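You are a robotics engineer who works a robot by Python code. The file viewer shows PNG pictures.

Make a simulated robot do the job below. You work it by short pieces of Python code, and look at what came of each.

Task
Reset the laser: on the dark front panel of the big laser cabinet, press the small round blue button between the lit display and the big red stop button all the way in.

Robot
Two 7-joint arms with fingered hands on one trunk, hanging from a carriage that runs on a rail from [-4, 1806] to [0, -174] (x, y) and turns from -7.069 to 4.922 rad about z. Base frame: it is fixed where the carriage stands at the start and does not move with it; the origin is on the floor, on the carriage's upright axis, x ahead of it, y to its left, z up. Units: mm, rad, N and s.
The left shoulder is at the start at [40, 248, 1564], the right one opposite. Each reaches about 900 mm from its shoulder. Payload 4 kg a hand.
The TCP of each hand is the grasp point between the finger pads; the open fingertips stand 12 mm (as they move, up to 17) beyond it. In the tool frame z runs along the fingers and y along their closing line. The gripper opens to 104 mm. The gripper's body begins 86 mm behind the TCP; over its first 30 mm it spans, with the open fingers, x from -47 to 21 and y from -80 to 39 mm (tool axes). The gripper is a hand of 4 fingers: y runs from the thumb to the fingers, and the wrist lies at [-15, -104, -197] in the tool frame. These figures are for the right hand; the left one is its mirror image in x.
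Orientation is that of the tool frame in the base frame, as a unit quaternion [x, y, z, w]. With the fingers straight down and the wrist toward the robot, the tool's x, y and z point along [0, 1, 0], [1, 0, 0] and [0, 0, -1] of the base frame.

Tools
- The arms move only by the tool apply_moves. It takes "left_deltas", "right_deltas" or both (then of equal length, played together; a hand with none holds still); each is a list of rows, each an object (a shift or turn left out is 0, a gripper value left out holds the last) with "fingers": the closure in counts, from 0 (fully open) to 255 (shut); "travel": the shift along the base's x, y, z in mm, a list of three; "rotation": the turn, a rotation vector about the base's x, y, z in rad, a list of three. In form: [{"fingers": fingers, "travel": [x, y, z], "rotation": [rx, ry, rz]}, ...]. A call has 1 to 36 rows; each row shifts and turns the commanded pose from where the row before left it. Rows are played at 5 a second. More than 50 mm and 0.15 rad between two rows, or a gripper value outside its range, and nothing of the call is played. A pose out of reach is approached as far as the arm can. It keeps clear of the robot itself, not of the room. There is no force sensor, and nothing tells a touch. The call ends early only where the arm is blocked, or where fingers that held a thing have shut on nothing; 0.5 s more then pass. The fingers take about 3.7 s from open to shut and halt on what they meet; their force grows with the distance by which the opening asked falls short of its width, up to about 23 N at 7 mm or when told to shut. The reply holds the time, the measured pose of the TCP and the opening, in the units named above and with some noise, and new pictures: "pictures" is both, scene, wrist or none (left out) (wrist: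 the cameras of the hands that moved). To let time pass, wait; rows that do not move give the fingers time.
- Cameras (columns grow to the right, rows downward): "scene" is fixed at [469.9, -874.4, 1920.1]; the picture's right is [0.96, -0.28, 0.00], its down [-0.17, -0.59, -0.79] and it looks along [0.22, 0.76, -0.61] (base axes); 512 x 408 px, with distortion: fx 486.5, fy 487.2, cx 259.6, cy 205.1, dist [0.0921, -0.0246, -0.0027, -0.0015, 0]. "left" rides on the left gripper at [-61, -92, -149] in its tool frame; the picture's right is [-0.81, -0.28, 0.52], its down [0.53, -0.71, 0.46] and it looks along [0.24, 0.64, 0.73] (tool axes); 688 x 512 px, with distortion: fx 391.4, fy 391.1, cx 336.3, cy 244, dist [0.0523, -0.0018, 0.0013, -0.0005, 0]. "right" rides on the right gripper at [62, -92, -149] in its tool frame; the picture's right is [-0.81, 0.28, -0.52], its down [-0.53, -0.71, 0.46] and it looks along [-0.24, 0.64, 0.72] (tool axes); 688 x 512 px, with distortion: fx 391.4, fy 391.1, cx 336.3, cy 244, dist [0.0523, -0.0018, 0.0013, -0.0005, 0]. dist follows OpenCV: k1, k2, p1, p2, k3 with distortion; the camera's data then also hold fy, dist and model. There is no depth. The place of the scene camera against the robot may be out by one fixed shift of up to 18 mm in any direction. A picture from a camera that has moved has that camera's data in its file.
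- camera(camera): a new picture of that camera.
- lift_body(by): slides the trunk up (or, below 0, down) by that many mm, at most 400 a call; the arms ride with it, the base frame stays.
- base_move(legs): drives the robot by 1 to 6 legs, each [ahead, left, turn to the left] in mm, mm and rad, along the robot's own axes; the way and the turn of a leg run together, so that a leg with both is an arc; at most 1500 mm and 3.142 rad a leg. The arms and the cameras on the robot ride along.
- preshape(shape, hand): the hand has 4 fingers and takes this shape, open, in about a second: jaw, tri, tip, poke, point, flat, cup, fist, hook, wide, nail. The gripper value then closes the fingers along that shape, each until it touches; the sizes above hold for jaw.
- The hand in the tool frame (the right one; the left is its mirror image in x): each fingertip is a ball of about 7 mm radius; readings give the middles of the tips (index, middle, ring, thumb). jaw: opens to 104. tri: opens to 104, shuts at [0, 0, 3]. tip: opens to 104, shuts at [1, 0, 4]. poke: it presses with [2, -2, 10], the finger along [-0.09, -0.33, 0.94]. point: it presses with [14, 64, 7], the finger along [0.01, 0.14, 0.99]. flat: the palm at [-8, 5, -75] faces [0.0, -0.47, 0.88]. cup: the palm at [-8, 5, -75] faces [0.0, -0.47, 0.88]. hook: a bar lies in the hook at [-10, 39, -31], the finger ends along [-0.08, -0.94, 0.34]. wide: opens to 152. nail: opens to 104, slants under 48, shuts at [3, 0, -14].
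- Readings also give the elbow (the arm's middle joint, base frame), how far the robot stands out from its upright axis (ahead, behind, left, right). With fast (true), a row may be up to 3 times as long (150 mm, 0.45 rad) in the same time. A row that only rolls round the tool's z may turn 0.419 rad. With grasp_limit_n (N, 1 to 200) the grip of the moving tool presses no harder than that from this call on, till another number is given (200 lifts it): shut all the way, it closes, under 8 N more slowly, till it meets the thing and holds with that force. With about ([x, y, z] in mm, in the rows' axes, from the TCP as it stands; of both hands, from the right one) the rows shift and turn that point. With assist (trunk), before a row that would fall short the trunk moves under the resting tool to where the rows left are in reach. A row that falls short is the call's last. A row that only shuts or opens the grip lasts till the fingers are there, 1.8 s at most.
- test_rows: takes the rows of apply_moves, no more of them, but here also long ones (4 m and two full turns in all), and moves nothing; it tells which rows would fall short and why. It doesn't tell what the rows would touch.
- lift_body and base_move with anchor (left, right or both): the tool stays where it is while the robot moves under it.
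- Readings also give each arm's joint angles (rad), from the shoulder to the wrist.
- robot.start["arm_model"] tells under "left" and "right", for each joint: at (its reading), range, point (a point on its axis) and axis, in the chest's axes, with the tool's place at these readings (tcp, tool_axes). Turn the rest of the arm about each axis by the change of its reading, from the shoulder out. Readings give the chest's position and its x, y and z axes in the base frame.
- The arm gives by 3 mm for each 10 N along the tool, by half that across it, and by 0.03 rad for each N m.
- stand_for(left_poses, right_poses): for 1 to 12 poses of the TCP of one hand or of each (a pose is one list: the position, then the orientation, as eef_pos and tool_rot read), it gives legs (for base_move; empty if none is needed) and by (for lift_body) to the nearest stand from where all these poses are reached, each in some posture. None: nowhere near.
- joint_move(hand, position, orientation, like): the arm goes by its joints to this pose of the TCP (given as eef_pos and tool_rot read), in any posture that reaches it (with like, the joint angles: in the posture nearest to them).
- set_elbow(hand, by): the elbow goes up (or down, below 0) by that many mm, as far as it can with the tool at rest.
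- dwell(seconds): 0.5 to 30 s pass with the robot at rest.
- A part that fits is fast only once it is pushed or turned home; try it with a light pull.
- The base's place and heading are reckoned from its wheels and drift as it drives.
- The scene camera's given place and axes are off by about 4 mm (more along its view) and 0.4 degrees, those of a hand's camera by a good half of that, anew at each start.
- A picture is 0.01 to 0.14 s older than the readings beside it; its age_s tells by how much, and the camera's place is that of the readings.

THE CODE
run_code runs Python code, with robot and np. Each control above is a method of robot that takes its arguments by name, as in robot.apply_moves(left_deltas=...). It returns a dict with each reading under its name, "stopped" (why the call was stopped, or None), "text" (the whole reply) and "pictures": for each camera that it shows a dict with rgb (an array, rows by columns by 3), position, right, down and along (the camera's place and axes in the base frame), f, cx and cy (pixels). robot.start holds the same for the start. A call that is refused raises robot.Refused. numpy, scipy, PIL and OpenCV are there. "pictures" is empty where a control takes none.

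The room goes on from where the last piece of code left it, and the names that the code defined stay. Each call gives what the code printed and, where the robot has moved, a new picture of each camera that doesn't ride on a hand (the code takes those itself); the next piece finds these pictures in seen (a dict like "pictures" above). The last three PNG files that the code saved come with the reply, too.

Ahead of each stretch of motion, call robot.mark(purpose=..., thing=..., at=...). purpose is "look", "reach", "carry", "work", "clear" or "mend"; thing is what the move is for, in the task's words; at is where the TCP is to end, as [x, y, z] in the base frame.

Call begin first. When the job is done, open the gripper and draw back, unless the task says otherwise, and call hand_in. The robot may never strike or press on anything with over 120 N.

Request:
begin()

```text
The code runs in /workdir/runs/start0.
t: 0.0
left_eef_pos: [606.8, -12.5, 1590.5]
left_tool_rot: [0.707, 0.708, 0.001, 0.0]
left_gripper_width: 103.6
left_shape: jaw
left_fingertips: [[-6.8, 58.2, 2.4], [10.4, 58.9, 3.3], [28.0, 60.7, -0.4], [0.2, -59.3, 2.0]]
left_joint angles: [1.691, 0.171, -1.096, 1.335, 0.97, -1.768, 0.977]
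left_elbow: [362.9, 274.8, 1617.4]
right_eef_pos: [400.7, -508.9, 1411.0]
right_tool_rot: [0.708, 0.707, -0.001, -0.001]
right_gripper_width: 103.8
right_shape: jaw
right_fingertips: [[6.7, 58.2, 3.5], [-10.5, 58.3, 4.3], [-28.1, 59.2, -0.1], [-0.3, -58.3, 2.1]]
right_joint angles: [-0.169, 0.897, 0.777, 2.135, 1.115, -1.679, 0.049]
right_elbow: [32.1, -515.7, 1377.1]
trunk travel left (down, up): [-686.0, 77.0]
robot x, y, heading: [2.9, -2.8, -0.002]
stands out: [682.0, 94.0, 356.0, 599.0]
chest position: [-0.3, -0.9, 1563.4]
chest axes: [[1.0, 0.0, 0.0], [0.0, 1.0, 0.0], [0.0, 0.0, 1.0]]
at 0 s; pictures: scene
```

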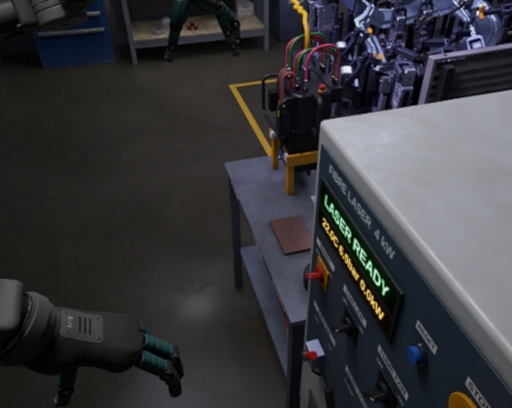

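```python
from PIL import Image
import cv2, json
print(robot.start.keys())
P={}
for c in ['scene','left','right']:
    r=robot.camera(camera=c)
    p=r['pictures'][c]; P[c]=p
    print(c,{k:v for k,v in p.items() if k!='rgb'})
    im=Image.fromarray(p['rgb'])
    if c=='scene': im=im.resize((1536,1224),Image.LANCZOS)
    im.save(c+'.png')
print(robot.start['arm_model'])
```

```text
dict_keys(['stopped', 'text', 't', 'left_eef_pos', 'left_tool_rot', 'left_gripper_width', 'left_shape', 'left_fingertips', 'left_joint angles', 'left_elbow', 'right_eef_pos', 'right_tool_rot', 'right_gripper_width', 'right_shape', 'right_fingertips', 'right_joint angles', 'right_elbow', 'trunk travel left (down, up)', 'robot x, y, heading', 'stands out', 'chest position', 'chest axes', 'pictures', 'arm_model'])
scene {'position': array([ 469.9, -874.4, 1920.1]), 'right': array([ 0.9604, -0.2786,  0.    ]), 'down': array([-0.1711, -0.5897, -0.7893]), 'along': array([ 0.2199,  0.7581, -0.614 ]), 'f': 486.5, 'cx': 259.6, 'cy': 205.1, 'fy': 487.2, 'dist': array([ 0.0921, -0.0246, -0.0027, -0.0015,  0.    ]), 'model': 'radial', 'age_s': 0.048}
left {'position': array([ 516. ,  -72.7, 1741.4]), 'right': array([-0.2752, -0.8105, -0.5173]), 'down': array([-0.7141,  0.5325, -0.4545]), 'along': array([ 0.6438,  0.2442, -0.7252]), 'f': 391.4, 'cx': 336.3, 'cy': 244.0, 'fy': 391.1, 'dist': array([ 0.0523, -0.0018,  0.0013, -0.0005,  0.    ]), 'model': 'radial', 'age_s': 0.026}
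right {'position': array([ 310.1, -448.8, 1560.3]), 'right': array([ 0.2759, -0.8108,  0.5163]), 'down': array([-0.7138, -0.5326, -0.4548]), 'along': array([ 0.6437, -0.243 , -0.7256]), 'f': 391.4, 'cx': 336.3, 'cy': 244.0, 'fy': 391.1, 'dist': array([ 0.0523, -0.0018,  0.0013, -0.0005,  0.    ]), 'model': 'radial', 'age_s': 0.051}
{'left': {'at': [1.69175, 0.17139, -1.09537, 1.33483, 0.96953, -1.76837, 0.97669], 'range': [[-1.15192, 2.96706], [-0.40143, 2.56563], [-2.56563, 2.56563], [0.03491, 2.51327], [-2.86234, 2.86234], [-2.00713, 2.00713], [-3.00197, 3.00197]], 'point': [[40.0, 176.5, 0.0], [40.0, 248.3, 0.0], [135.2, 264.9, 11.6], [360.3, 276.7, 53.1], [425.0, 196.8, 108.1], [501.9, 2.7, 224.6], [535.0, 2.7, 180.6]], 'axis': [[0.0, -1.0, 0.0], [-0.1206, 0.0, 0.9927], [-0.9781, -0.1706, -0.1188], [0.1847, -0.451, -0.8732], [-0.3214, 0.8119, -0.4874], [-0.6614, -0.5608, -0.498], [-0.6014, -0.0003, 0.799]], 'slides': [False, False, False, False, False, False, False], 'tcp': [606.2, -12.3, 27.3], 'tool_axes': [[-0.0012, 1.0, -0.0005], [1.0, 0.0012, -0.0006], [-0.0006, -0.0005, -1.0]]}, 'right': {'at': [-0.1686, 0.8964, 0.77685, 2.13506, 1.11492, -1.6797, 0.04817], 'range': [[-1.15192, 2.96706], [-0.40143, 2.56563], [-2.56563, 2.56563], [0.03491, 2.51327], [-2.86234, 2.86234], [-2.00713, 2.00713], [-3.00197, 3.00197]], 'point': [[40.0, -176.5, 0.0], [40.0, -248.3, 0.0], [29.8, -324.3, -59.9], [30.4, -515.2, -186.8], [122.7, -537.3, -118.9], [296.6, -525.9, 44.6], [329.7, -525.8, 0.7]], 'axis': [[0.0, -1.0, 0.0], [-0.9858, 0.0, 0.1678], [-0.1048, -0.781, -0.6156], [-0.5976, -0.4453, 0.6667], [0.7277, 0.0479, 0.6842], [0.0391, -0.9988, 0.0283], [0.6017, 0.0009, -0.7987]], 'slides': [False, False, False, False, False, False, False], 'tcp': [401.0, -510.7, -152.6], 'tool_axes':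 [[-0.0006, 1.0, 0.0007], [1.0, 0.0006, -0.0002], [-0.0002, 0.0007, -1.0]]}}
at 0 s; pictures: scene.png, left.png, right.png
```

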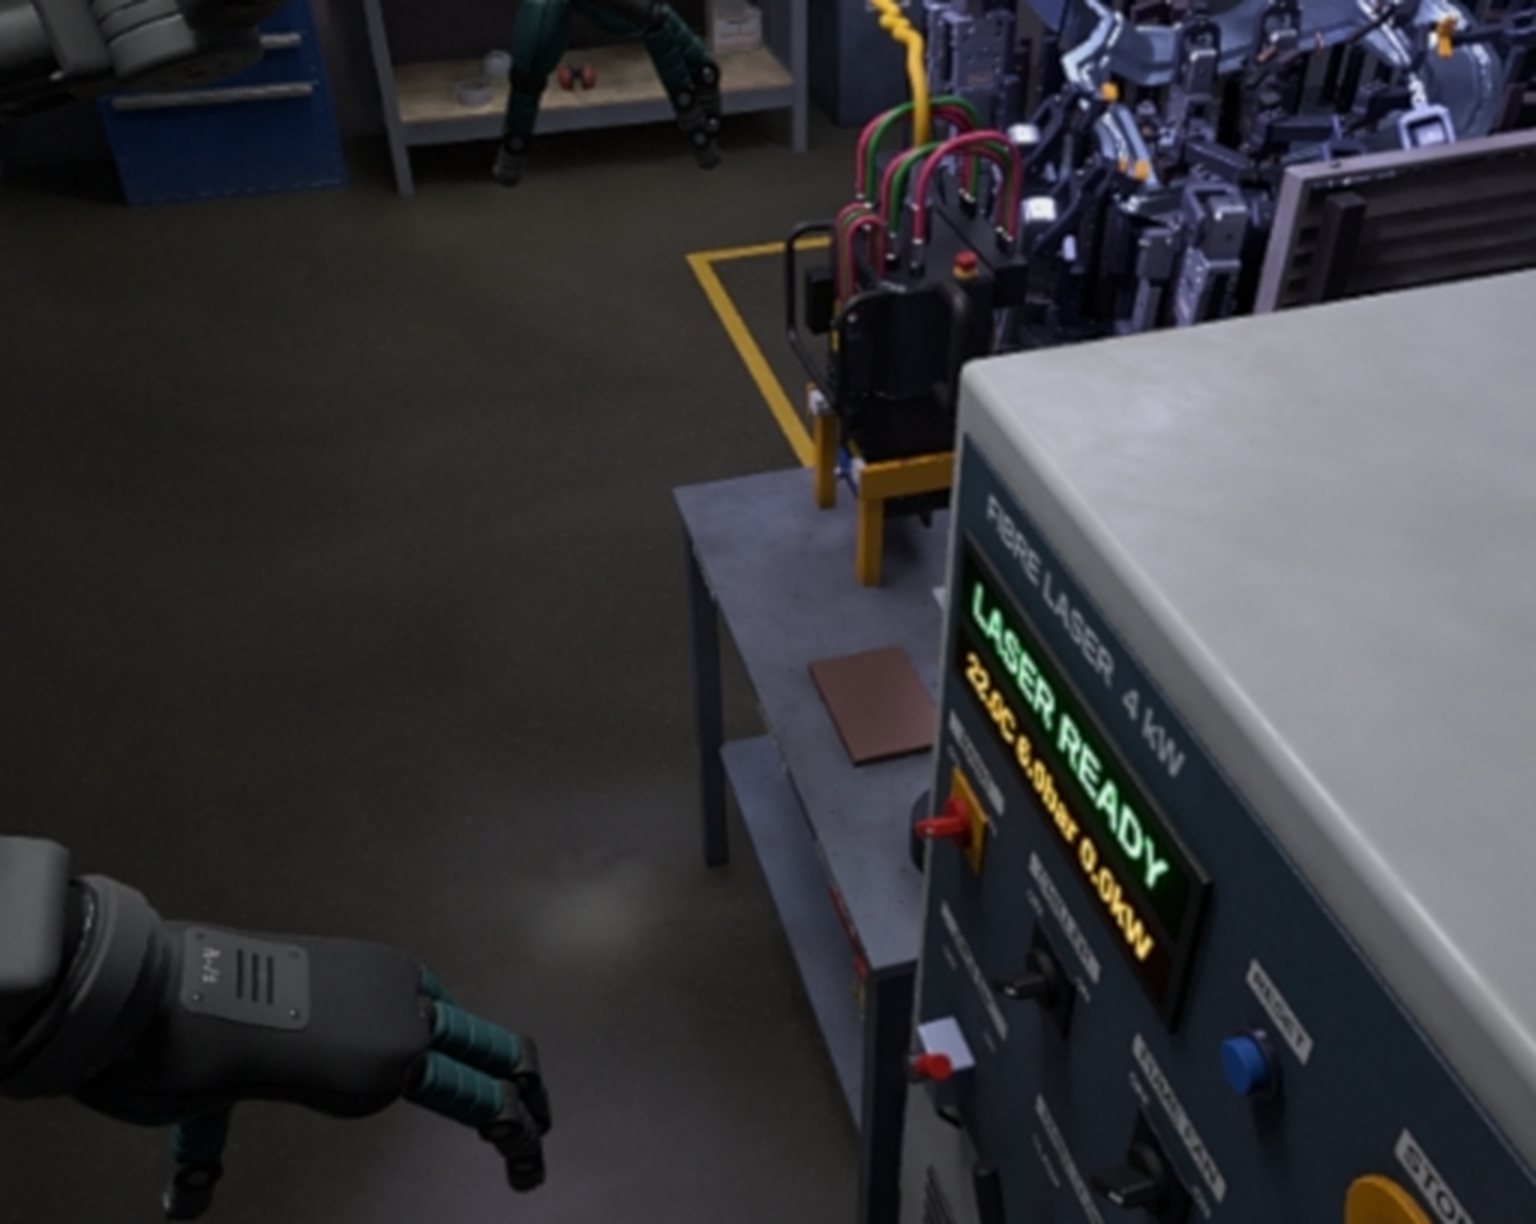

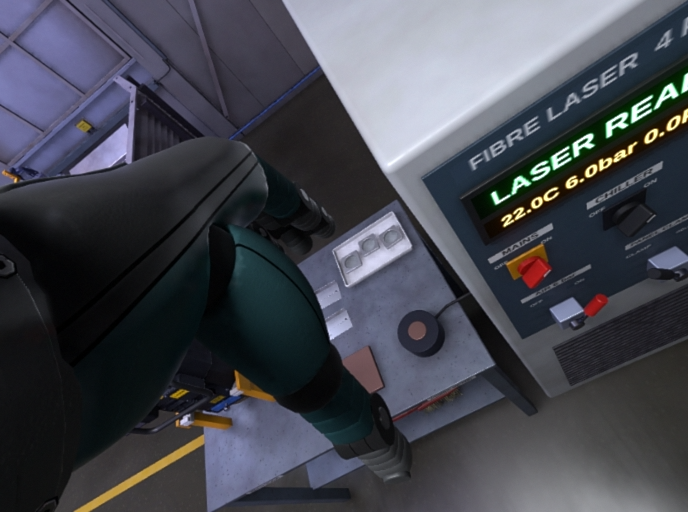

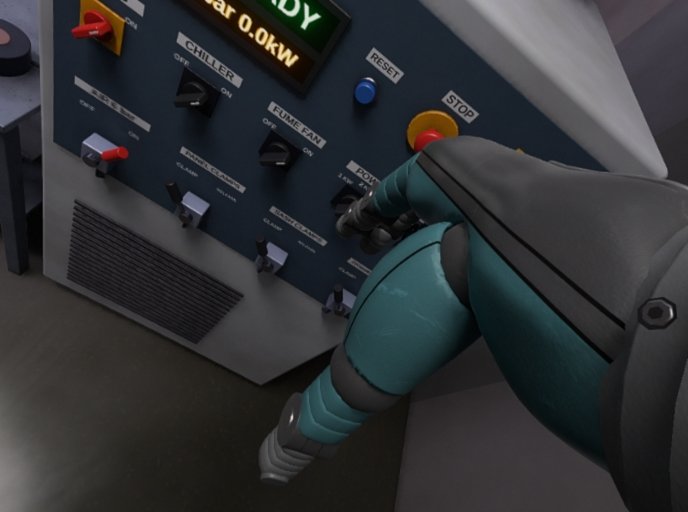

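```python
def ray(p,u,v):
    K=np.array([[p['f'],0,p['cx']],[0,p['fy'],p['cy']],[0,0,1]])
    x,y=cv2.undistortPoints(np.array([[[u,v]]],float),K,np.array(p['dist']))[0,0]
    d=x*p['right']+y*p['down']+p['along']
    return np.array(p['position'],float),d/np.linalg.norm(d)
def tri(*rs):
    A=np.zeros((3,3));b=np.zeros(3)
    for o,d in rs:
        M=np.eye(3)-np.outer(d,d);A+=M;b+=M@o
    X=np.linalg.solve(A,b)
    return X,[round(float(np.linalg.norm(np.cross(X-o,d))),1) for o,d in rs]
def proj(p,X):
    K=np.array([[p['f'],0,p['cx']],[0,p['fy'],p['cy']],[0,0,1]])
    R=np.array([p['right'],p['down'],p['along']])
    Xc=(np.atleast_2d(np.array(X,float))-p['position'])@R.T
    return cv2.projectPoints(Xc,np.zeros(3),np.zeros(3),K,np.array(p['dist']))[0][:,0]
def crop(p,box,s,name,gain=1.0):
    im=Image.fromarray(np.clip(p['rgb']*gain,0,255).astype('uint8')).crop(box)
    im=im.resize((im.width*s,im.height*s),Image.BICUBIC);im.save(name)
crop(P['scene'],(290,160,512,408),5,'a.png',1.5)
crop(P['right'],(240,0,480,200),5,'b.png',1.5)
crop(P['left'],(400,100,688,350),4,'c.png',1.3)
print(tri(ray(P['scene'],413,354.7),ray(P['right'],364.5,92)))
```

```text
(array([ 822.21526171, -502.27647764, 1278.87707261]), [2.0, 2.0])
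at 0 s; pictures: a.png, b.png, c.png
```

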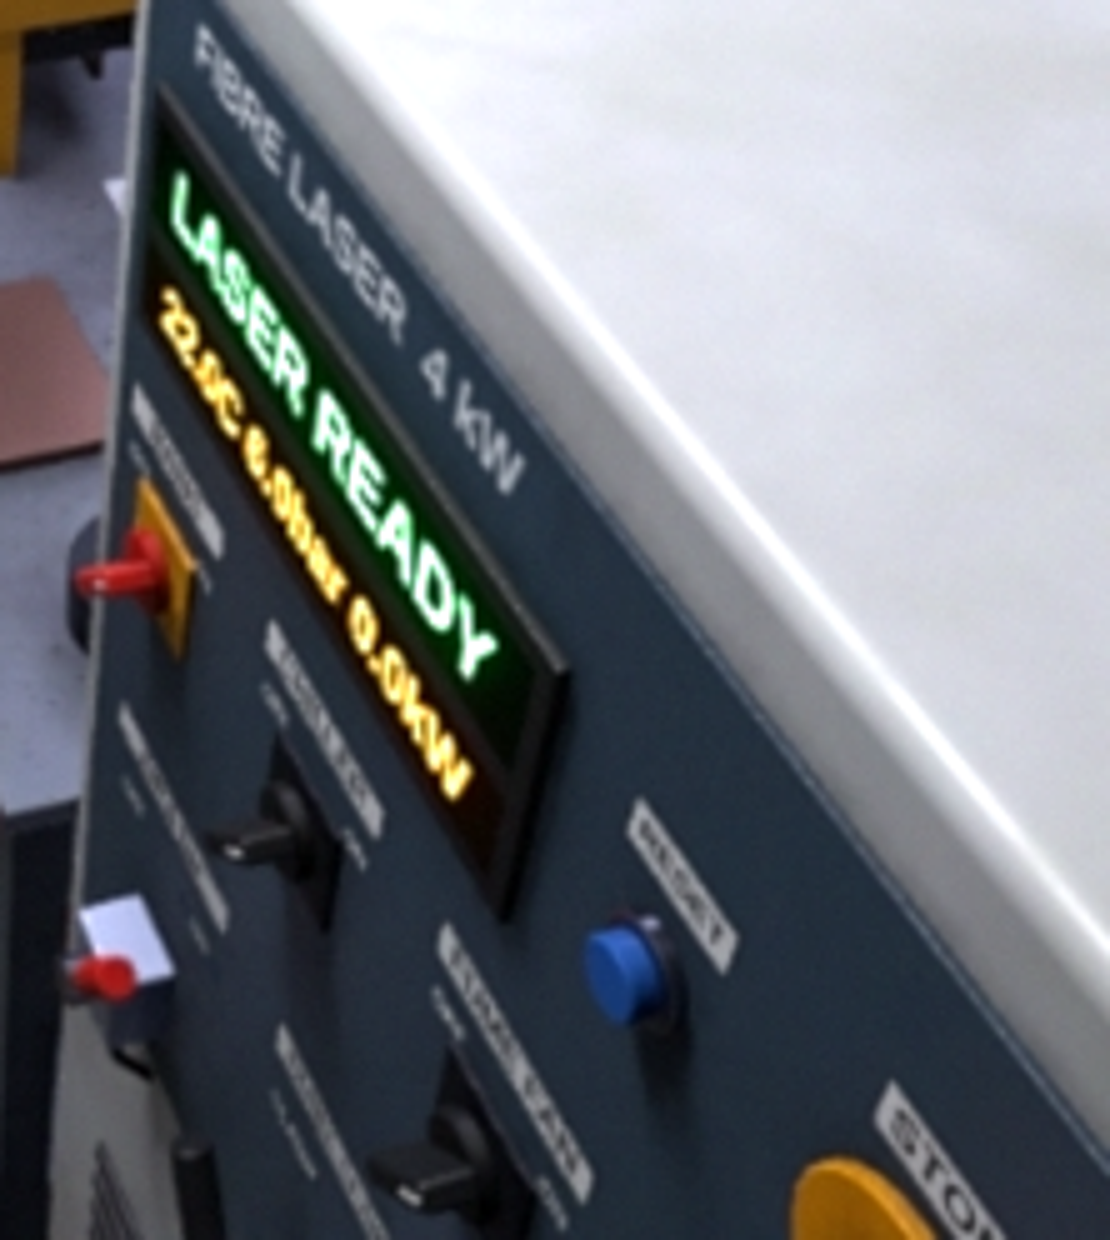

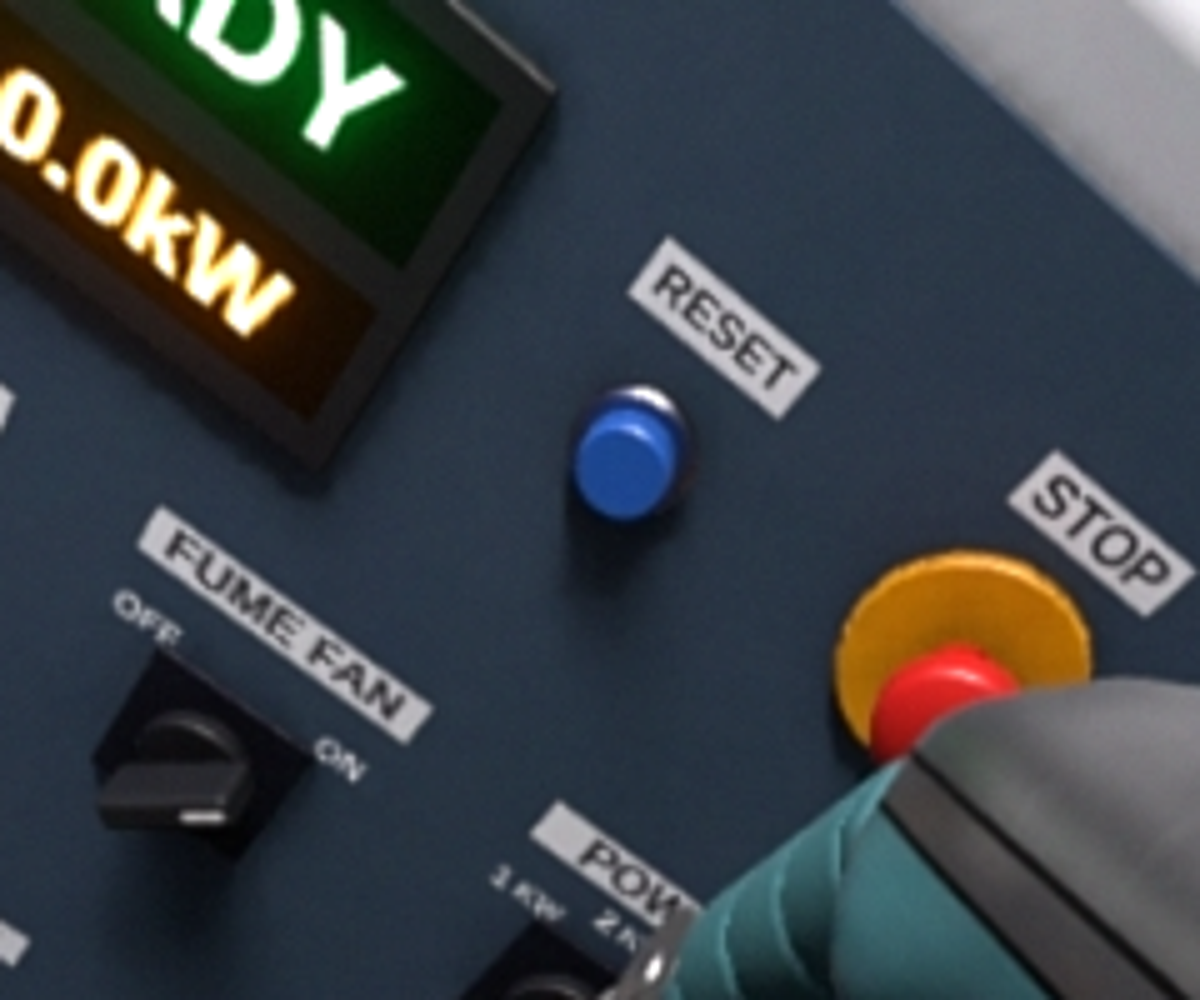

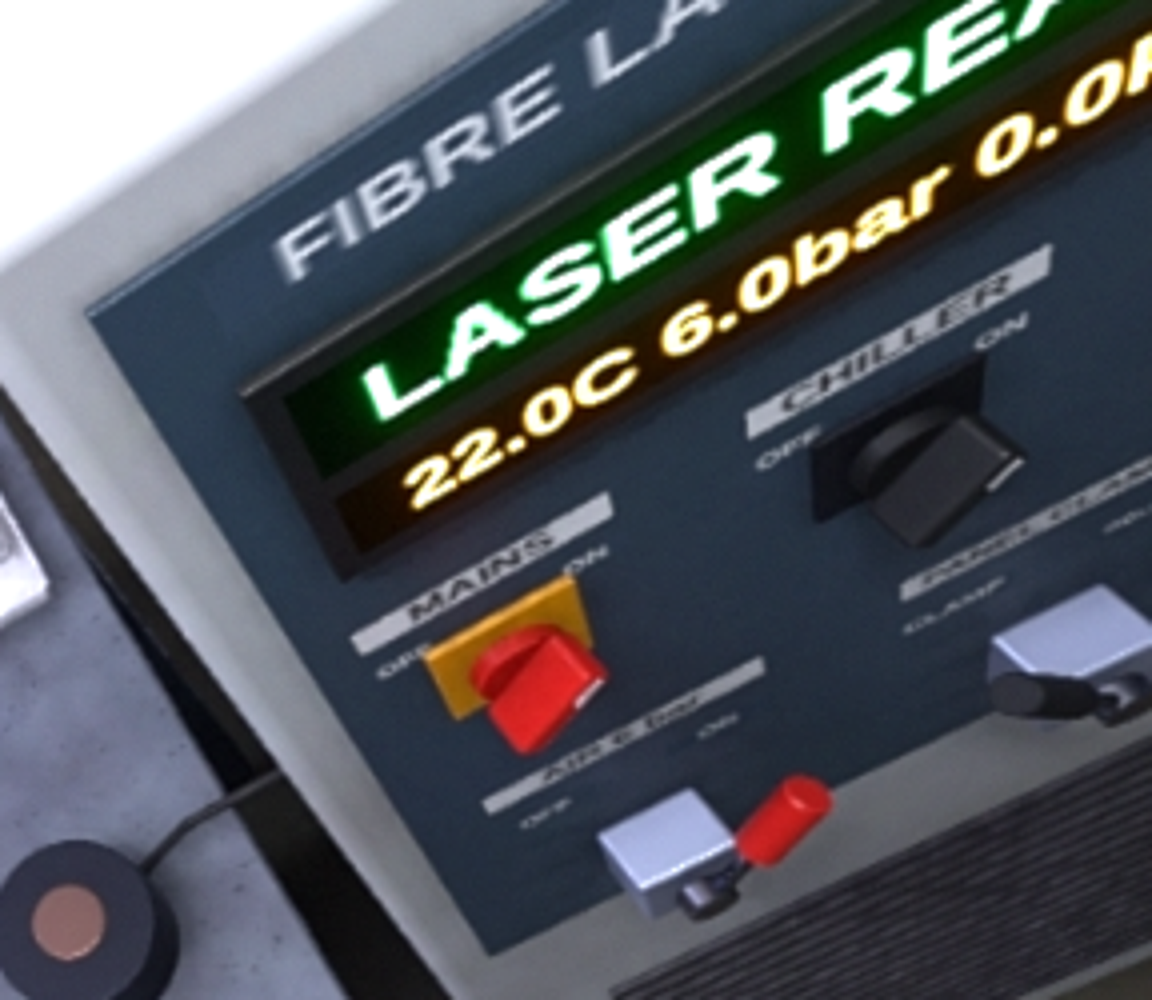

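```python
def cp(x0,y0,s): return lambda X,Y:(x0+(X+.5)/s-.5,y0+(Y+.5)/s-.5)
A=cp(290,160,5);B=cp(240,0,5);C=cp(400,100,4)
pairs={'btn':((609,977),(623,472)),'rTL':((640,797),(668,236)),'rBL':((627,831),(627,291)),'rTR':((740,937),(821,370)),'rBR':((726,974),(779,420)),
'sTL':((892,1080),(1057,449)),'sBL':((875,1118),(1007,500)),'fTL':((447,922),(161,505)),'fBL':((438,956),(137,545)),'fTR':((594,1170),(434,708)),'fBR':((584,1203),(408,745)),
'dispTR':((563,673),(553,91)),'Ybot':((466,678),(315,144)),'fumemark':((417,1206),(201,817))}
T={}
for k,(a,b) in pairs.items():
    T[k]=tri(ray(P['scene'],*A(*a)),ray(P['right'],*B(*b)));print(k,T[k][0].round(1),T[k][1])
crop(P['right'],(40,0,280,240),5,'b2.png',1.5)
```

```text
btn [ 819.2 -502.7 1278.6] [1.2, 1.2]
rTL [ 834.2 -477.2 1328.5] [1.8, 1.8]
rBL [ 834.  -476.5 1311. ] [1.5, 1.5]
rTR [ 835.  -529.3 1327.7] [1.1, 1.1]
rBR [ 834.8 -529.1 1310.3] [1.1, 1.1]
sTL [ 833.8 -590.9 1351.3] [1.6, 1.6]
sBL [ 834.  -590.7 1333.1] [1.2, 1.2]
fTL [ 837.7 -398.6 1162.6] [1.8, 1.8]
fBL [ 837.1 -398.7 1144.1] [2.7, 2.7]
fTR [ 837.2 -502.2 1163.6] [0.4, 0.4]
fBR [ 836.7 -502.9 1145.4] [0.6, 0.6]
dispTR [ 830.6 -434.4 1338.7] [2.0, 2.0]
Ybot [ 828.1 -391.  1290.4] [2.2, 2.2]
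fumemark [ 804.5 -461.2 1093.3] [2.5, 2.5]
at 0 s; pictures: b2.png
```

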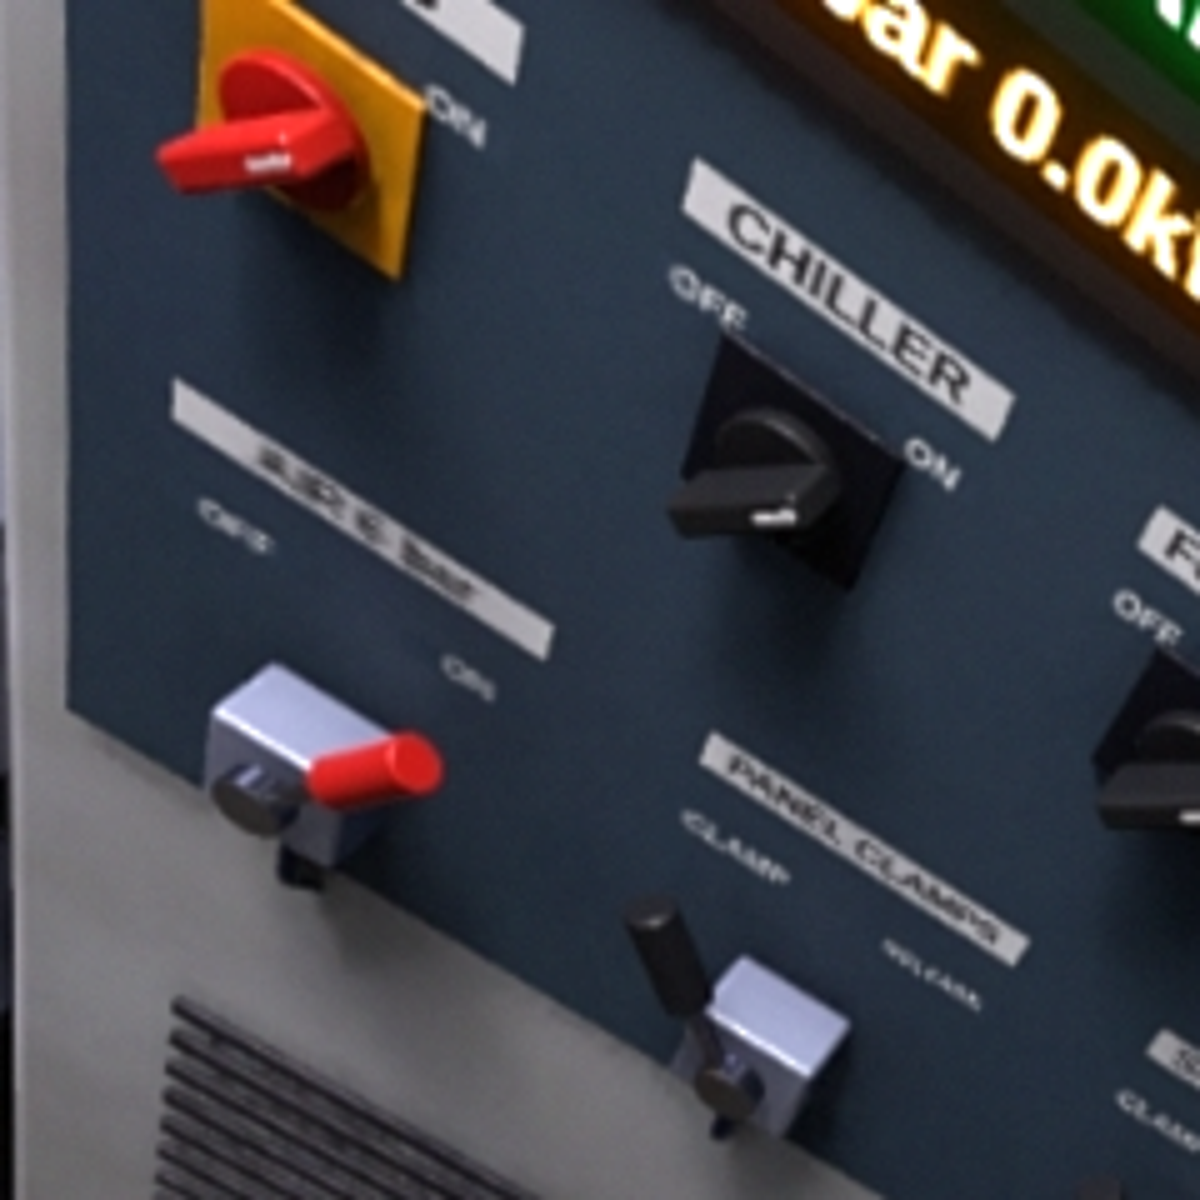

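```python
B2=cp(40,0,5)
tr={'cTL':((272,619),(696,157),(746,410)),'cBL':((265,652),(682,209),(748,439)),'cTR':((385,808),(1015,399),(1053,243)),'cBR':((379,838),(996,443),(1049,277)),
'mTR':((226,527),(524,30),(609,490)),'mBR':((221,558),(516,86),(613,516)),'aTL':((123,702),(174,378),(482,802)),'aBR':((226,934),(546,661),(765,672)),'aTR':((230,912),(554,626),(762,657)),
'box':((137,896),(275,662),(690,789))}
for k,(a,b,c) in tr.items():
    rs=ray(P['scene'],*A(*a)),ray(P['right'],*B2(*b)),ray(P['left'],*C(*c))
    print(k,*[(t[0].round(1),t[1]) for t in (tri(rs[0],rs[1]),tri(rs[1],rs[2]),tri(rs[0],rs[2]))])
```

```text
cTL (array([ 837.7, -242.5, 1163.1]), [2.2, 2.2]) (array([ 820.4, -250. , 1180.4]), [2.3, 2.3]) (array([ 829.2, -254.3, 1172.8]), [2.3, 2.3])
cBL (array([ 836.2, -243.4, 1145.5]), [3.1, 3.1]) (array([ 820.1, -249.4, 1162.6]), [1.8, 1.8]) (array([ 828.9, -253.9, 1153. ]), [1.8, 1.8])
cTR (array([ 838.5, -346.2, 1162.4]), [0.7, 0.7]) (array([ 820.4, -350.6, 1178.6]), [1.8, 1.8]) (array([ 829. , -355.6, 1173. ]), [3.5, 3.5])
cBR (array([ 838.4, -346.4, 1144.7]), [0.7, 0.7]) (array([ 819.9, -350.4, 1161.1]), [1.3, 1.3]) (array([ 828.9, -355.3, 1154.7]), [3.9, 3.9])
mTR (array([ 839.9, -189. , 1162.7]), [0.4, 0.4]) (array([ 819.9, -200.4, 1179.9]), [2.0, 2.0]) (array([ 828.9, -203. , 1175.4]), [4.1, 4.1])
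mBR (array([ 838.7, -190.2, 1145.7]), [0.9, 0.9]) (array([ 820.3, -199.9, 1162.1]), [1.2, 1.2]) (array([ 829. , -202.3, 1156.1]), [3.9, 3.9])
aTL (array([843.5, -96.4, 949.9]), [3.1, 3.1]) (array([ 819.7, -113.1,  982.8]), [2.3, 2.3]) (array([ 831.5, -115.3,  967.5]), [3.3, 3.3])
aBR (array([ 844.1, -232.8,  931.9]), [1.0, 1.0]) (array([ 820.1, -244.3,  964.5]), [2.6, 2.6]) (array([ 831.1, -248.7,  953.2]), [4.0, 4.0])
aTR (array([ 844.6, -232.7,  949.7]), [1.8, 1.8]) (array([ 819.7, -243.8,  982.7]), [2.2, 2.2]) (array([ 831.5, -248.6,  969.3]), [4.1, 4.1])
box (array([ 842.9, -138.5,  842.2]), [2.3, 2.3]) (array([ 785.9, -185.1,  942. ]), [14.7, 14.7]) (array([ 809.9, -196.6,  922.6]), [3.7, 3.7])
at 0 s; pictures: none, as the robot has not moved
```

```python
from scipy.optimize import least_squares
from scipy.spatial.transform import Rotation as Rot
obs=[]
for k,(a,b) in pairs.items():
    obs+= [(k,'scene',A(*a)),(k,'right',B(*b))]
for k,(a,b,c) in tr.items():
    if k=='box':continue
    obs+= [(k,'scene',A(*a)),(k,'right',B2(*b)),(k,'left',C(*c))]
offplane={'btn','dispTR','Ybot','fumemark'}
def adj(p,e):
    R=np.array([p['right'],p['down'],p['along']]).T
    q=dict(p);q['position']=p['position']+R@e[:3]
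    R2=R@Rot.from_rotvec(e[3:]).as_matrix()
    q['right'],q['down'],q['along']=R2.T
    return q
def BA(obs,P):
    keys=sorted({o[0] for o in obs}); cams=['scene','right','left']
    cid=lambda n:[i for i,c in enumerate(cams) if n.startswith(c)][0]
    X0=np.array([tri(*[ray(P[c],*uv) for kk,c,uv in obs if kk==k])[0] for k in keys])
    sig=np.array([[10]*3+[.006]*3,[2]*3+[.004]*3,[2]*3+[.004]*3])
    def res(x):
        e=x[:18].reshape(3,6);pl=x[18:20];X=x[20:].reshape(-1,3)
        Q={n:adj(P[n],e[cid(n)]*sig[cid(n)]) for n in P}
        r=[e.ravel()]
        for k,c,uv in obs: r.append((proj(Q[c],X[keys.index(k)])[0]-uv)/(0.5 if c in cams else 1.2))
        r.append([(X[i,0]-pl[0]-pl[1]*(X[i,1]+500)/1000)/.3 for i,k in enumerate(keys) if k not in offplane])
        return np.concatenate(r)
    s=least_squares(res,np.r_[np.zeros(18),825,0,X0.ravel()])
    cov=np.linalg.inv(s.jac.T@s.jac);sd=np.sqrt(np.diag(cov))
    X=dict(zip(keys,s.x[20:].reshape(-1,3)));i=keys.index('btn')
    e=s.x[:18].reshape(3,6)*sig
    print('cost',s.cost,'plane',s.x[18:20],'btn',X['btn'],sd[20+3*i:23+3*i]);print(e.round(4))
    return X,e
np.set_printoptions(suppress=True,precision=3)
X,e=BA(obs,P)
btn=X['btn']
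s=robot.start
p0=np.array(s['right_eef_pos']);R0=Rot.from_quat(s['right_tool_rot'])
def path(p0,R0,p1,R1,n):
    t=np.linspace(0,1,n+1);w=0.5*t+0.5*(3*t**2-2*t**3)
    rv=(R1*R0.inv()).as_rotvec()
    return [{'travel':((p1-p0)*d).tolist(),'rotation':(rv*d).tolist()} for d in np.diff(w)]
Rd=Rot.from_matrix(np.array([[0,1,0],[1,0,0],[0,0,-1]]).T)
for ang in (90,100,109):
    R1=Rot.from_euler('z',5,degrees=True)*Rot.from_euler('y',-ang,degrees=True)*Rd
    p1=btn-[60,0,0]-R1.apply([2,-2,10])
    rows=path(p0,R0,p1,R1,18)+[{'travel':[25,0,0]}]*3
    print(ang,R1.apply([-.09,-.33,.94]),p1,'wrist',p1+R1.apply([-15,-104,-197]),'cam',p1+R1.apply([62,-92,-149]))
    print(robot.test_rows(right_deltas=rows)['text'])
```

```text
cost 28.317699181232477 plane [820.858   4.141] btn [ 805.345 -502.62  1288.147] [3.748 2.644 3.744]
[[-0.345 -1.871 10.116  0.    -0.007  0.007]
 [ 0.592  0.416  0.504 -0.001  0.003  0.   ]
 [-0.53   0.25  -0.383 -0.001  0.     0.001]]
90 [ 0.944 -0.008 -0.33 ] [ 735.557 -505.484 1290.147] wrist [ 540.614 -537.596 1186.147] cam [ 581.721 -456.706 1198.147]
right hand would fall short: row 18, 19, 20, 21 (row 18: the arm is stretched; short by 9.0 mm and 0.035 rad; the last pose is in reach with the trunk moved by -200.0 mm; with assist the robot looks for a place from which the rows are in reach)
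right fingertips at the last pose, as now bent (base frame): [[814.0, -501.0, 1348.0], [816.0, -518.0, 1349.0], [813.0, -535.0, 1349.0], [813.0, -507.0, 1231.0]]
100 [ 0.987 -0.004 -0.162] [ 735.363 -505.501 1288.38 ] wrist [ 561.392 -535.778 1151.751] cam [ 599.696 -455.133 1171.904]
right hand would fall short: row 17, 18, 19, 20, 21 (row 17: the arm is stretched; short by 15.0 mm and 0.07 rad; the last pose is in reach with the trunk moved by -300.0 mm; with assist the robot looks for a place from which the rows are in reach)
right fingertips at the last pose, as now bent (base frame): [[803.0, -502.0, 1346.0], [805.0, -519.0, 1347.0], [803.0, -536.0, 1347.0], [823.0, -507.0, 1231.0]]
109 [ 1.    -0.003 -0.006] [ 735.451 -505.493 1286.782] wrist [ 584.931 -533.719 1124.311] cam [ 619.54  -453.397 1151.285]
right hand would fall short: row 16, 17, 18, 19, 20, 21 (row 16: the arm is stretched; short by 15.0 mm and 0.087 rad; no clear posture reaches the last pose from here; with assist the robot looks for a place from which the rows are in reach)
right fingertips at the last pose, as now bent (base frame): [[794.0, -503.0, 1343.0], [796.0, -520.0, 1344.0], [794.0, -537.0, 1343.0], [832.0, -506.0, 1232.0]]
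at 0 s; pictures: scene
```

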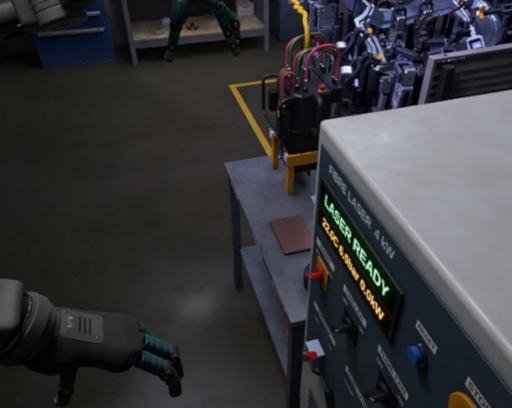

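```python
tipP=np.array([2,-2,10.]);fd=np.array([-.09,-.33,.94]);fd/=np.linalg.norm(fd)
for roll in (80,95,110,125):
  for ang in (95,103,109):
    R1=Rot.from_euler('x',roll,degrees=True)*Rot.from_euler('z',5,degrees=True)*Rot.from_euler('y',-ang,degrees=True)*Rd
    p1=btn-[60,0,0]-R1.apply(tipP)
    rows=path(p0,R0,p1,R1,24)+[{'travel':[20,0,0]}]*4
    w=p1+[70,0,0]+R1.apply([-15,-104,-197])
    print(roll,ang,R1.apply(fd),'turn',round((R1*R0.inv()).magnitude(),2),'wrist',w,round(np.linalg.norm(w-[40,-248,1564])))
    print('   ',robot.test_rows(right_deltas=rows)['text'].split('\n')[0])
```

```text
80 95 [ 0.969  0.242 -0.048] turn 2.1 wrist [ 620.255 -390.711 1233.755] 683
    right hand would fall short: row 28 (row 28: the arm is stretched; short by 15.0 mm and 0.0 rad; the last pose is in reach with the trunk moved by -50.0 mm; with assist the robot looks for a place from which the rows are in reach)
80 103 [ 0.994  0.108 -0.022] turn 2.2 wrist [ 638.757 -364.532 1230.782] 695
    right hand would fall short: row 27, 28 (row 27: the arm is stretched; short by 10.0 mm and 0.0 rad; the last pose is in reach with the trunk moved by -100.0 mm; with assist the robot looks for a place from which the rows are in reach)
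80 109 [ 1.     0.005 -0.004] turn 2.27 wrist [ 654.931 -346.674 1229.07 ] 707
    right hand would fall short: row 27, 28 (row 27: the arm is stretched; short by 21.0 mm and 0.0 rad; the last pose is in reach with the trunk moved by -100.0 mm; with assist the robot looks for a place from which the rows are in reach)
95 95 [0.969 0.246 0.016] turn 2.25 wrist [ 620.255 -380.447 1264.572] 666
    every row is in reach
95 103 [0.994 0.11  0.006] turn 2.33 wrist [ 638.757 -354.391 1268.476] 676
    right hand would fall short: row 21, 24, 25, 26, 27, 28 (row 21: the arm would meet the robot's body; short by 13.0 mm and 0.087 rad; the last pose is in reach with the trunk moved by -50.0 mm; with assist the robot looks for a place from which the rows are in reach)
95 109 [ 1.     0.006 -0.002] turn 2.39 wrist [ 654.931 -336.697 1271.445] 687
    right hand would fall short: row 23, 24, 25, 26, 27, 28 (row 23: joint 7 at its end (1 is at the shoulder); short by 10.0 mm and 0.07 rad; the last pose is in reach with the trunk moved by -50.0 mm; with assist the robot looks for a place from which the rows are in reach)
110 95 [0.969 0.234 0.079] turn 2.4 wrist [ 620.255 -378.508 1296.996] 652
    every row is in reach
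110 103 [0.994 0.105 0.034] turn 2.47 wrist [ 638.757 -354.35  1307.511] 660
    right hand would fall short: row 26, 27, 28 (row 26: joint 7 at its end (1 is at the shoulder); short by 10.0 mm and 0.0 rad; another posture of the arm reaches the last pose; with assist the robot looks for a place from which the rows are in reach)
110 109 [ 1.     0.007 -0.001] turn 2.52 wrist [ 654.931 -338.028 1314.958] 670
    right hand would fall short: row 25, 26, 27, 28 (row 25: joint 7 at its end (1 is at the shoulder); short by 6.0 mm and 0.0 rad; another posture of the arm reaches the last pose; with assist the robot looks for a place from which the rows are in reach)
125 95 [0.969 0.205 0.137] turn 2.57 wrist [ 620.255 -385.028 1328.817] 641
    every row is in reach
125 103 [0.994 0.092 0.06 ] turn 2.62 wrist [ 638.757 -364.414 1345.226] 648
    every row is in reach
125 109 [1.    0.007 0.001] turn 2.66 wrist [ 654.931 -350.576 1356.644] 657
    right hand would fall short: row 28 (row 28: joint 7 at its end (1 is at the shoulder); short by 9.0 mm and 0.0 rad; another posture of the arm reaches the last pose; with assist the robot looks for a place from which the rows are in reach)
at 0 s; pictures: scene
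```

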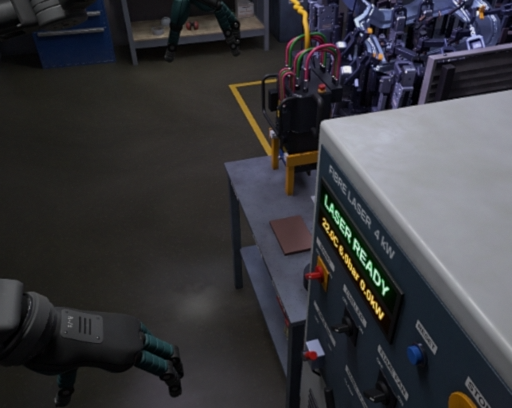

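```python
R1=Rot.from_euler('x',115,degrees=True)*Rot.from_euler('z',5,degrees=True)*Rot.from_euler('y',-98,degrees=True)*Rd
p1=btn-[60,0,0]-R1.apply(tipP)
rows=path(p0,R0,p1,R1,22)
print(max(np.linalg.norm(r['rotation']) for r in rows))
t=robot.test_rows(right_deltas=rows+[{'travel':[20,0,0]}]*4)['text'];print(t)
if t.startswith('every row'):
    robot.mark(purpose='reach',thing='small round blue reset button',at=p1.tolist())
    r=robot.preshape(shape='poke',hand='right');print(r['right_fingertips'],r['right_eef_pos'],r['right_gripper_width'])
    r=robot.apply_moves(right_deltas=rows,pictures='both');print(r['text'])
    P['right1']=r['pictures']['right'];S1=r['pictures']['scene']
    Image.fromarray(P['right1']['rgb']).resize((1376,1024),Image.BICUBIC).save('r1.png')
    print(proj(P['right1'],btn))
```

```text
0.14074389315738023
every row is in reach
right fingertips at the last pose, as now bent (base frame): [[810.0, -558.0, 1266.0], [812.0, -552.0, 1251.0], [810.0, -544.0, 1235.0], [826.0, -451.0, 1311.0]]
[[1.4, 5.2, 4.3], [-9.4, -3.7, -42.8], [-25.5, -7.0, -52.4], [12.2, -0.2, -37.1]] [400.6, -508.9, 1411.0] 0.0
t: 6.5
left_eef_pos: [606.8, -12.4, 1590.5]
left_tool_rot: [0.707, 0.708, 0.001, 0.0]
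left_gripper_width: 103.6
left_shape: jaw
left_fingertips: [[-6.8, 58.2, 2.4], [10.4, 58.9, 3.3], [28.0, 60.7, -0.4], [0.2, -59.3, 2.0]]
left_joint angles: [1.693, 0.171, -1.094, 1.333, 0.97, -1.768, 0.976]
left_elbow: [362.9, 274.8, 1617.4]
right_eef_pos: [734.6, -502.8, 1284.9]
right_tool_rot: [0.669, -0.21, 0.706, -0.097]
right_gripper_width: 0.0
right_shape: poke
right_fingertips: [[3.3, 1.0, 2.6], [-8.7, -3.9, -46.7], [-24.4, -7.0, -53.8], [5.8, -3.1, -41.1]]
right_joint angles: [0.644, -0.223, 0.724, 1.23, -1.134, -0.356, 2.532]
right_elbow: [250.0, -195.7, 1317.2]
right joints allow a turn about the tool's z of: [3.316, 0.0]
trunk travel left (down, up): [-686.0, 77.0]
robot x, y, heading: [2.9, -2.8, -0.002]
stands out: [747.0, 94.0, 356.0, 536.0]
chest position: [-0.4, -0.9, 1562.9]
chest axes: [[1.0, 0.0, -0.0001], [0.0, 1.0, 0.0], [0.0001, 0.0, 1.0]]
[[270.003 376.495]]
at 6 s; pictures: scene, r1.png
```

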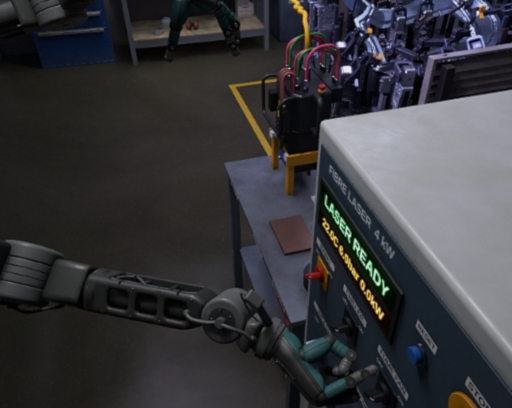

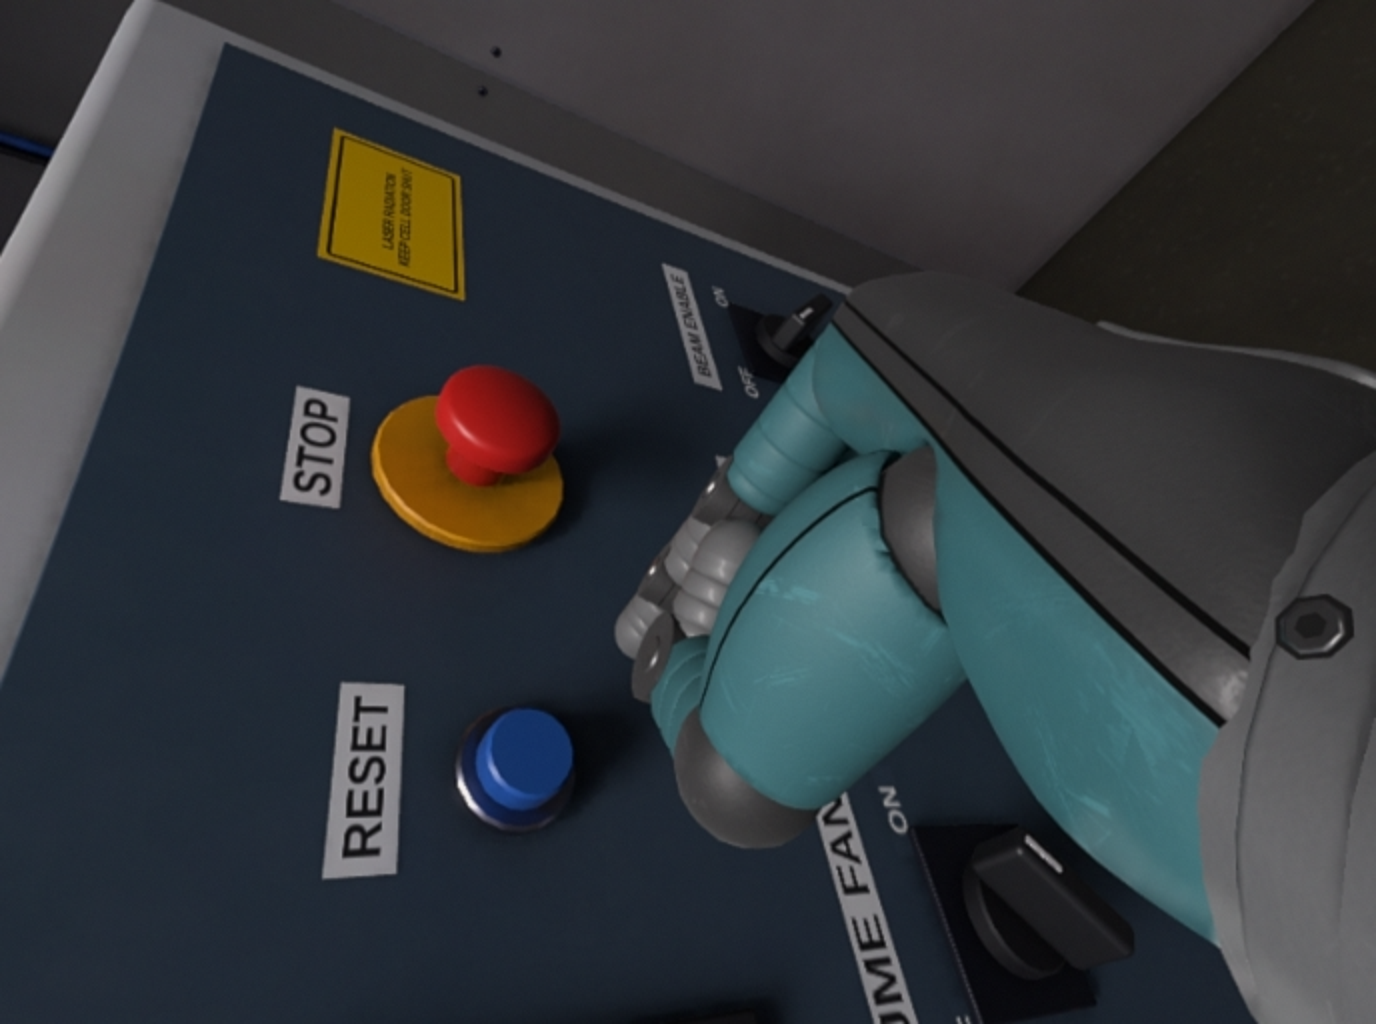

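```python
r=robot.camera(camera='right');P['right1']=r['pictures']['right'];print(r.get('right_eef_pos'),r.get('right_tool_rot'),r.get('right_fingertips'))
crop(P['right1'],(130,170,370,450),4,'a.png',1.5)
S1=seen['scene']
crop(S1,(320,300,480,408),8,'b.png',1.6)
```

```text
None None None
at 6 s; pictures: a.png, b.png
```

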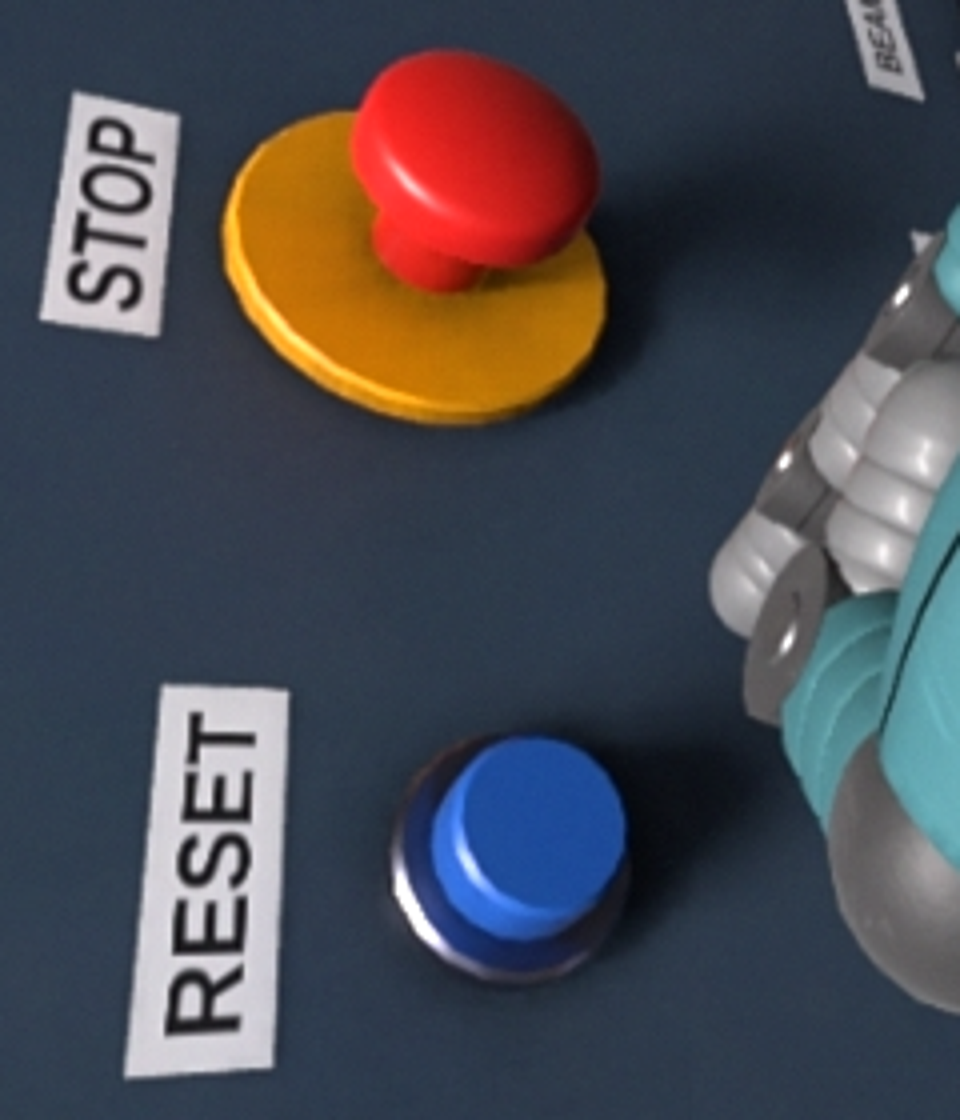

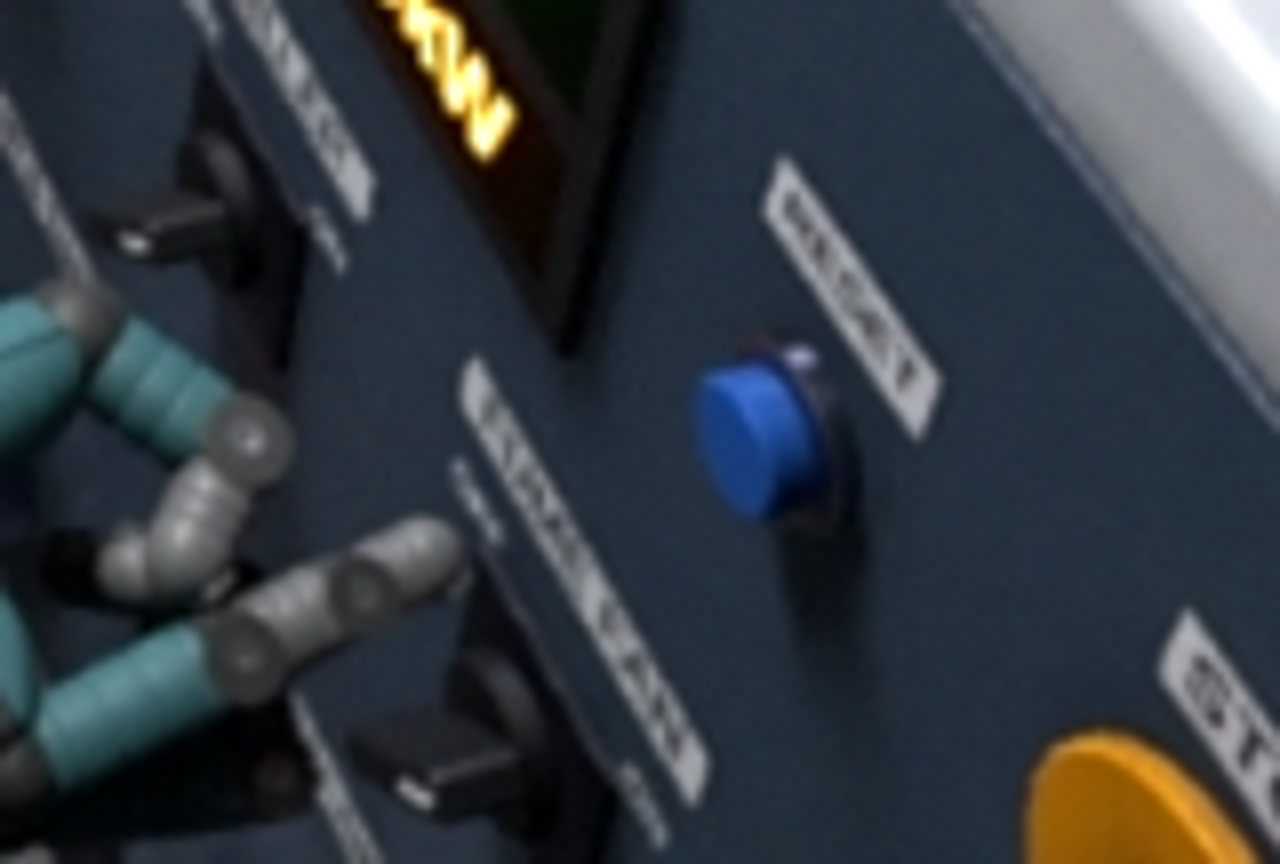

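```python
D=cp(130,170,4);E=cp(320,300,8)
new={'btn':(542,822),'rTL':(124,1079),'rBL':(273,1067),'rTR':(162,684),'rBR':(290,689),'sTL':(40,320),'sBL':(158,338),'sTR':(75,91),'sBR':(181,115)}
obs2=obs+[(k,'right1',D(*v)) for k,v in new.items()]+[('sTR','right',B(1196,572)),('sBR','right',B(1146,617))]
X,e=BA(obs2,P)
for k in new: print(k,X[k])
pc=np.array([734.6,-502.8,1284.9]);Rc=Rot.from_quat([0.669,-0.21,0.706,-0.097])
tipc=pc+Rc.apply([3.3,1,2.6]);print('tip centre',tipc)
Qs=adj(P['scene'],e[0]);Qr=adj(P['right1'],e[1])
print(proj(Qs,tipc),E(425,552),proj(Qr,tipc),D(762,586))
print(tri(ray(Qs,*E(425,552)),ray(Qr,*D(762,586))))
# overlay rings
im=np.array(Image.open('a.png'))
th=np.linspace(0,2*np.pi,60)
for dx,rad,col in ((0,11.5,(255,255,0)),(10,11.5,(0,255,0)),(16,16.5,(255,0,0))):
    uv=proj(Qr,X['btn']+np.c_[dx+0*th,rad*np.cos(th),rad*np.sin(th)])
    cv2.polylines(im,[((uv-[130,170]+.5)*4-.5).round().astype(np.int32)],True,col,1)
Image.fromarray(im[650:1050,320:720]).resize((1000,1000)).save('c.png')
```

```text
cost 29.452645841604454 plane [818.796   5.392] btn [ 803.523 -502.514 1289.957] [2.368 1.198 1.809]
[[-1.544 -2.391 12.298  0.    -0.006  0.007]
 [ 1.107  0.506  0.385  0.001  0.004 -0.   ]
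 [ 0.065  0.141 -0.818 -0.     0.002  0.001]]
btn [ 803.523 -502.514 1289.957]
rTL [ 818.904 -477.66  1338.24 ]
rBL [ 818.826 -477.22  1321.093]
rTR [ 818.703 -528.302 1337.944]
rBR [ 818.665 -528.127 1320.794]
sTL [ 818.338 -587.945 1360.236]
sBL [ 818.314 -587.733 1342.915]
sTR [ 818.034 -638.039 1359.737]
sBR [ 818.054 -638.077 1342.629]
tip centre [ 736.737 -505.507 1287.5  ]
[[370.634 368.897]] (372.6875, 368.5625) [[322.398 313.005]] (320.125, 316.125)
(array([ 739.94 , -505.584, 1287.086]), [0.1, 0.1])
at 6 s; pictures: c.png
```

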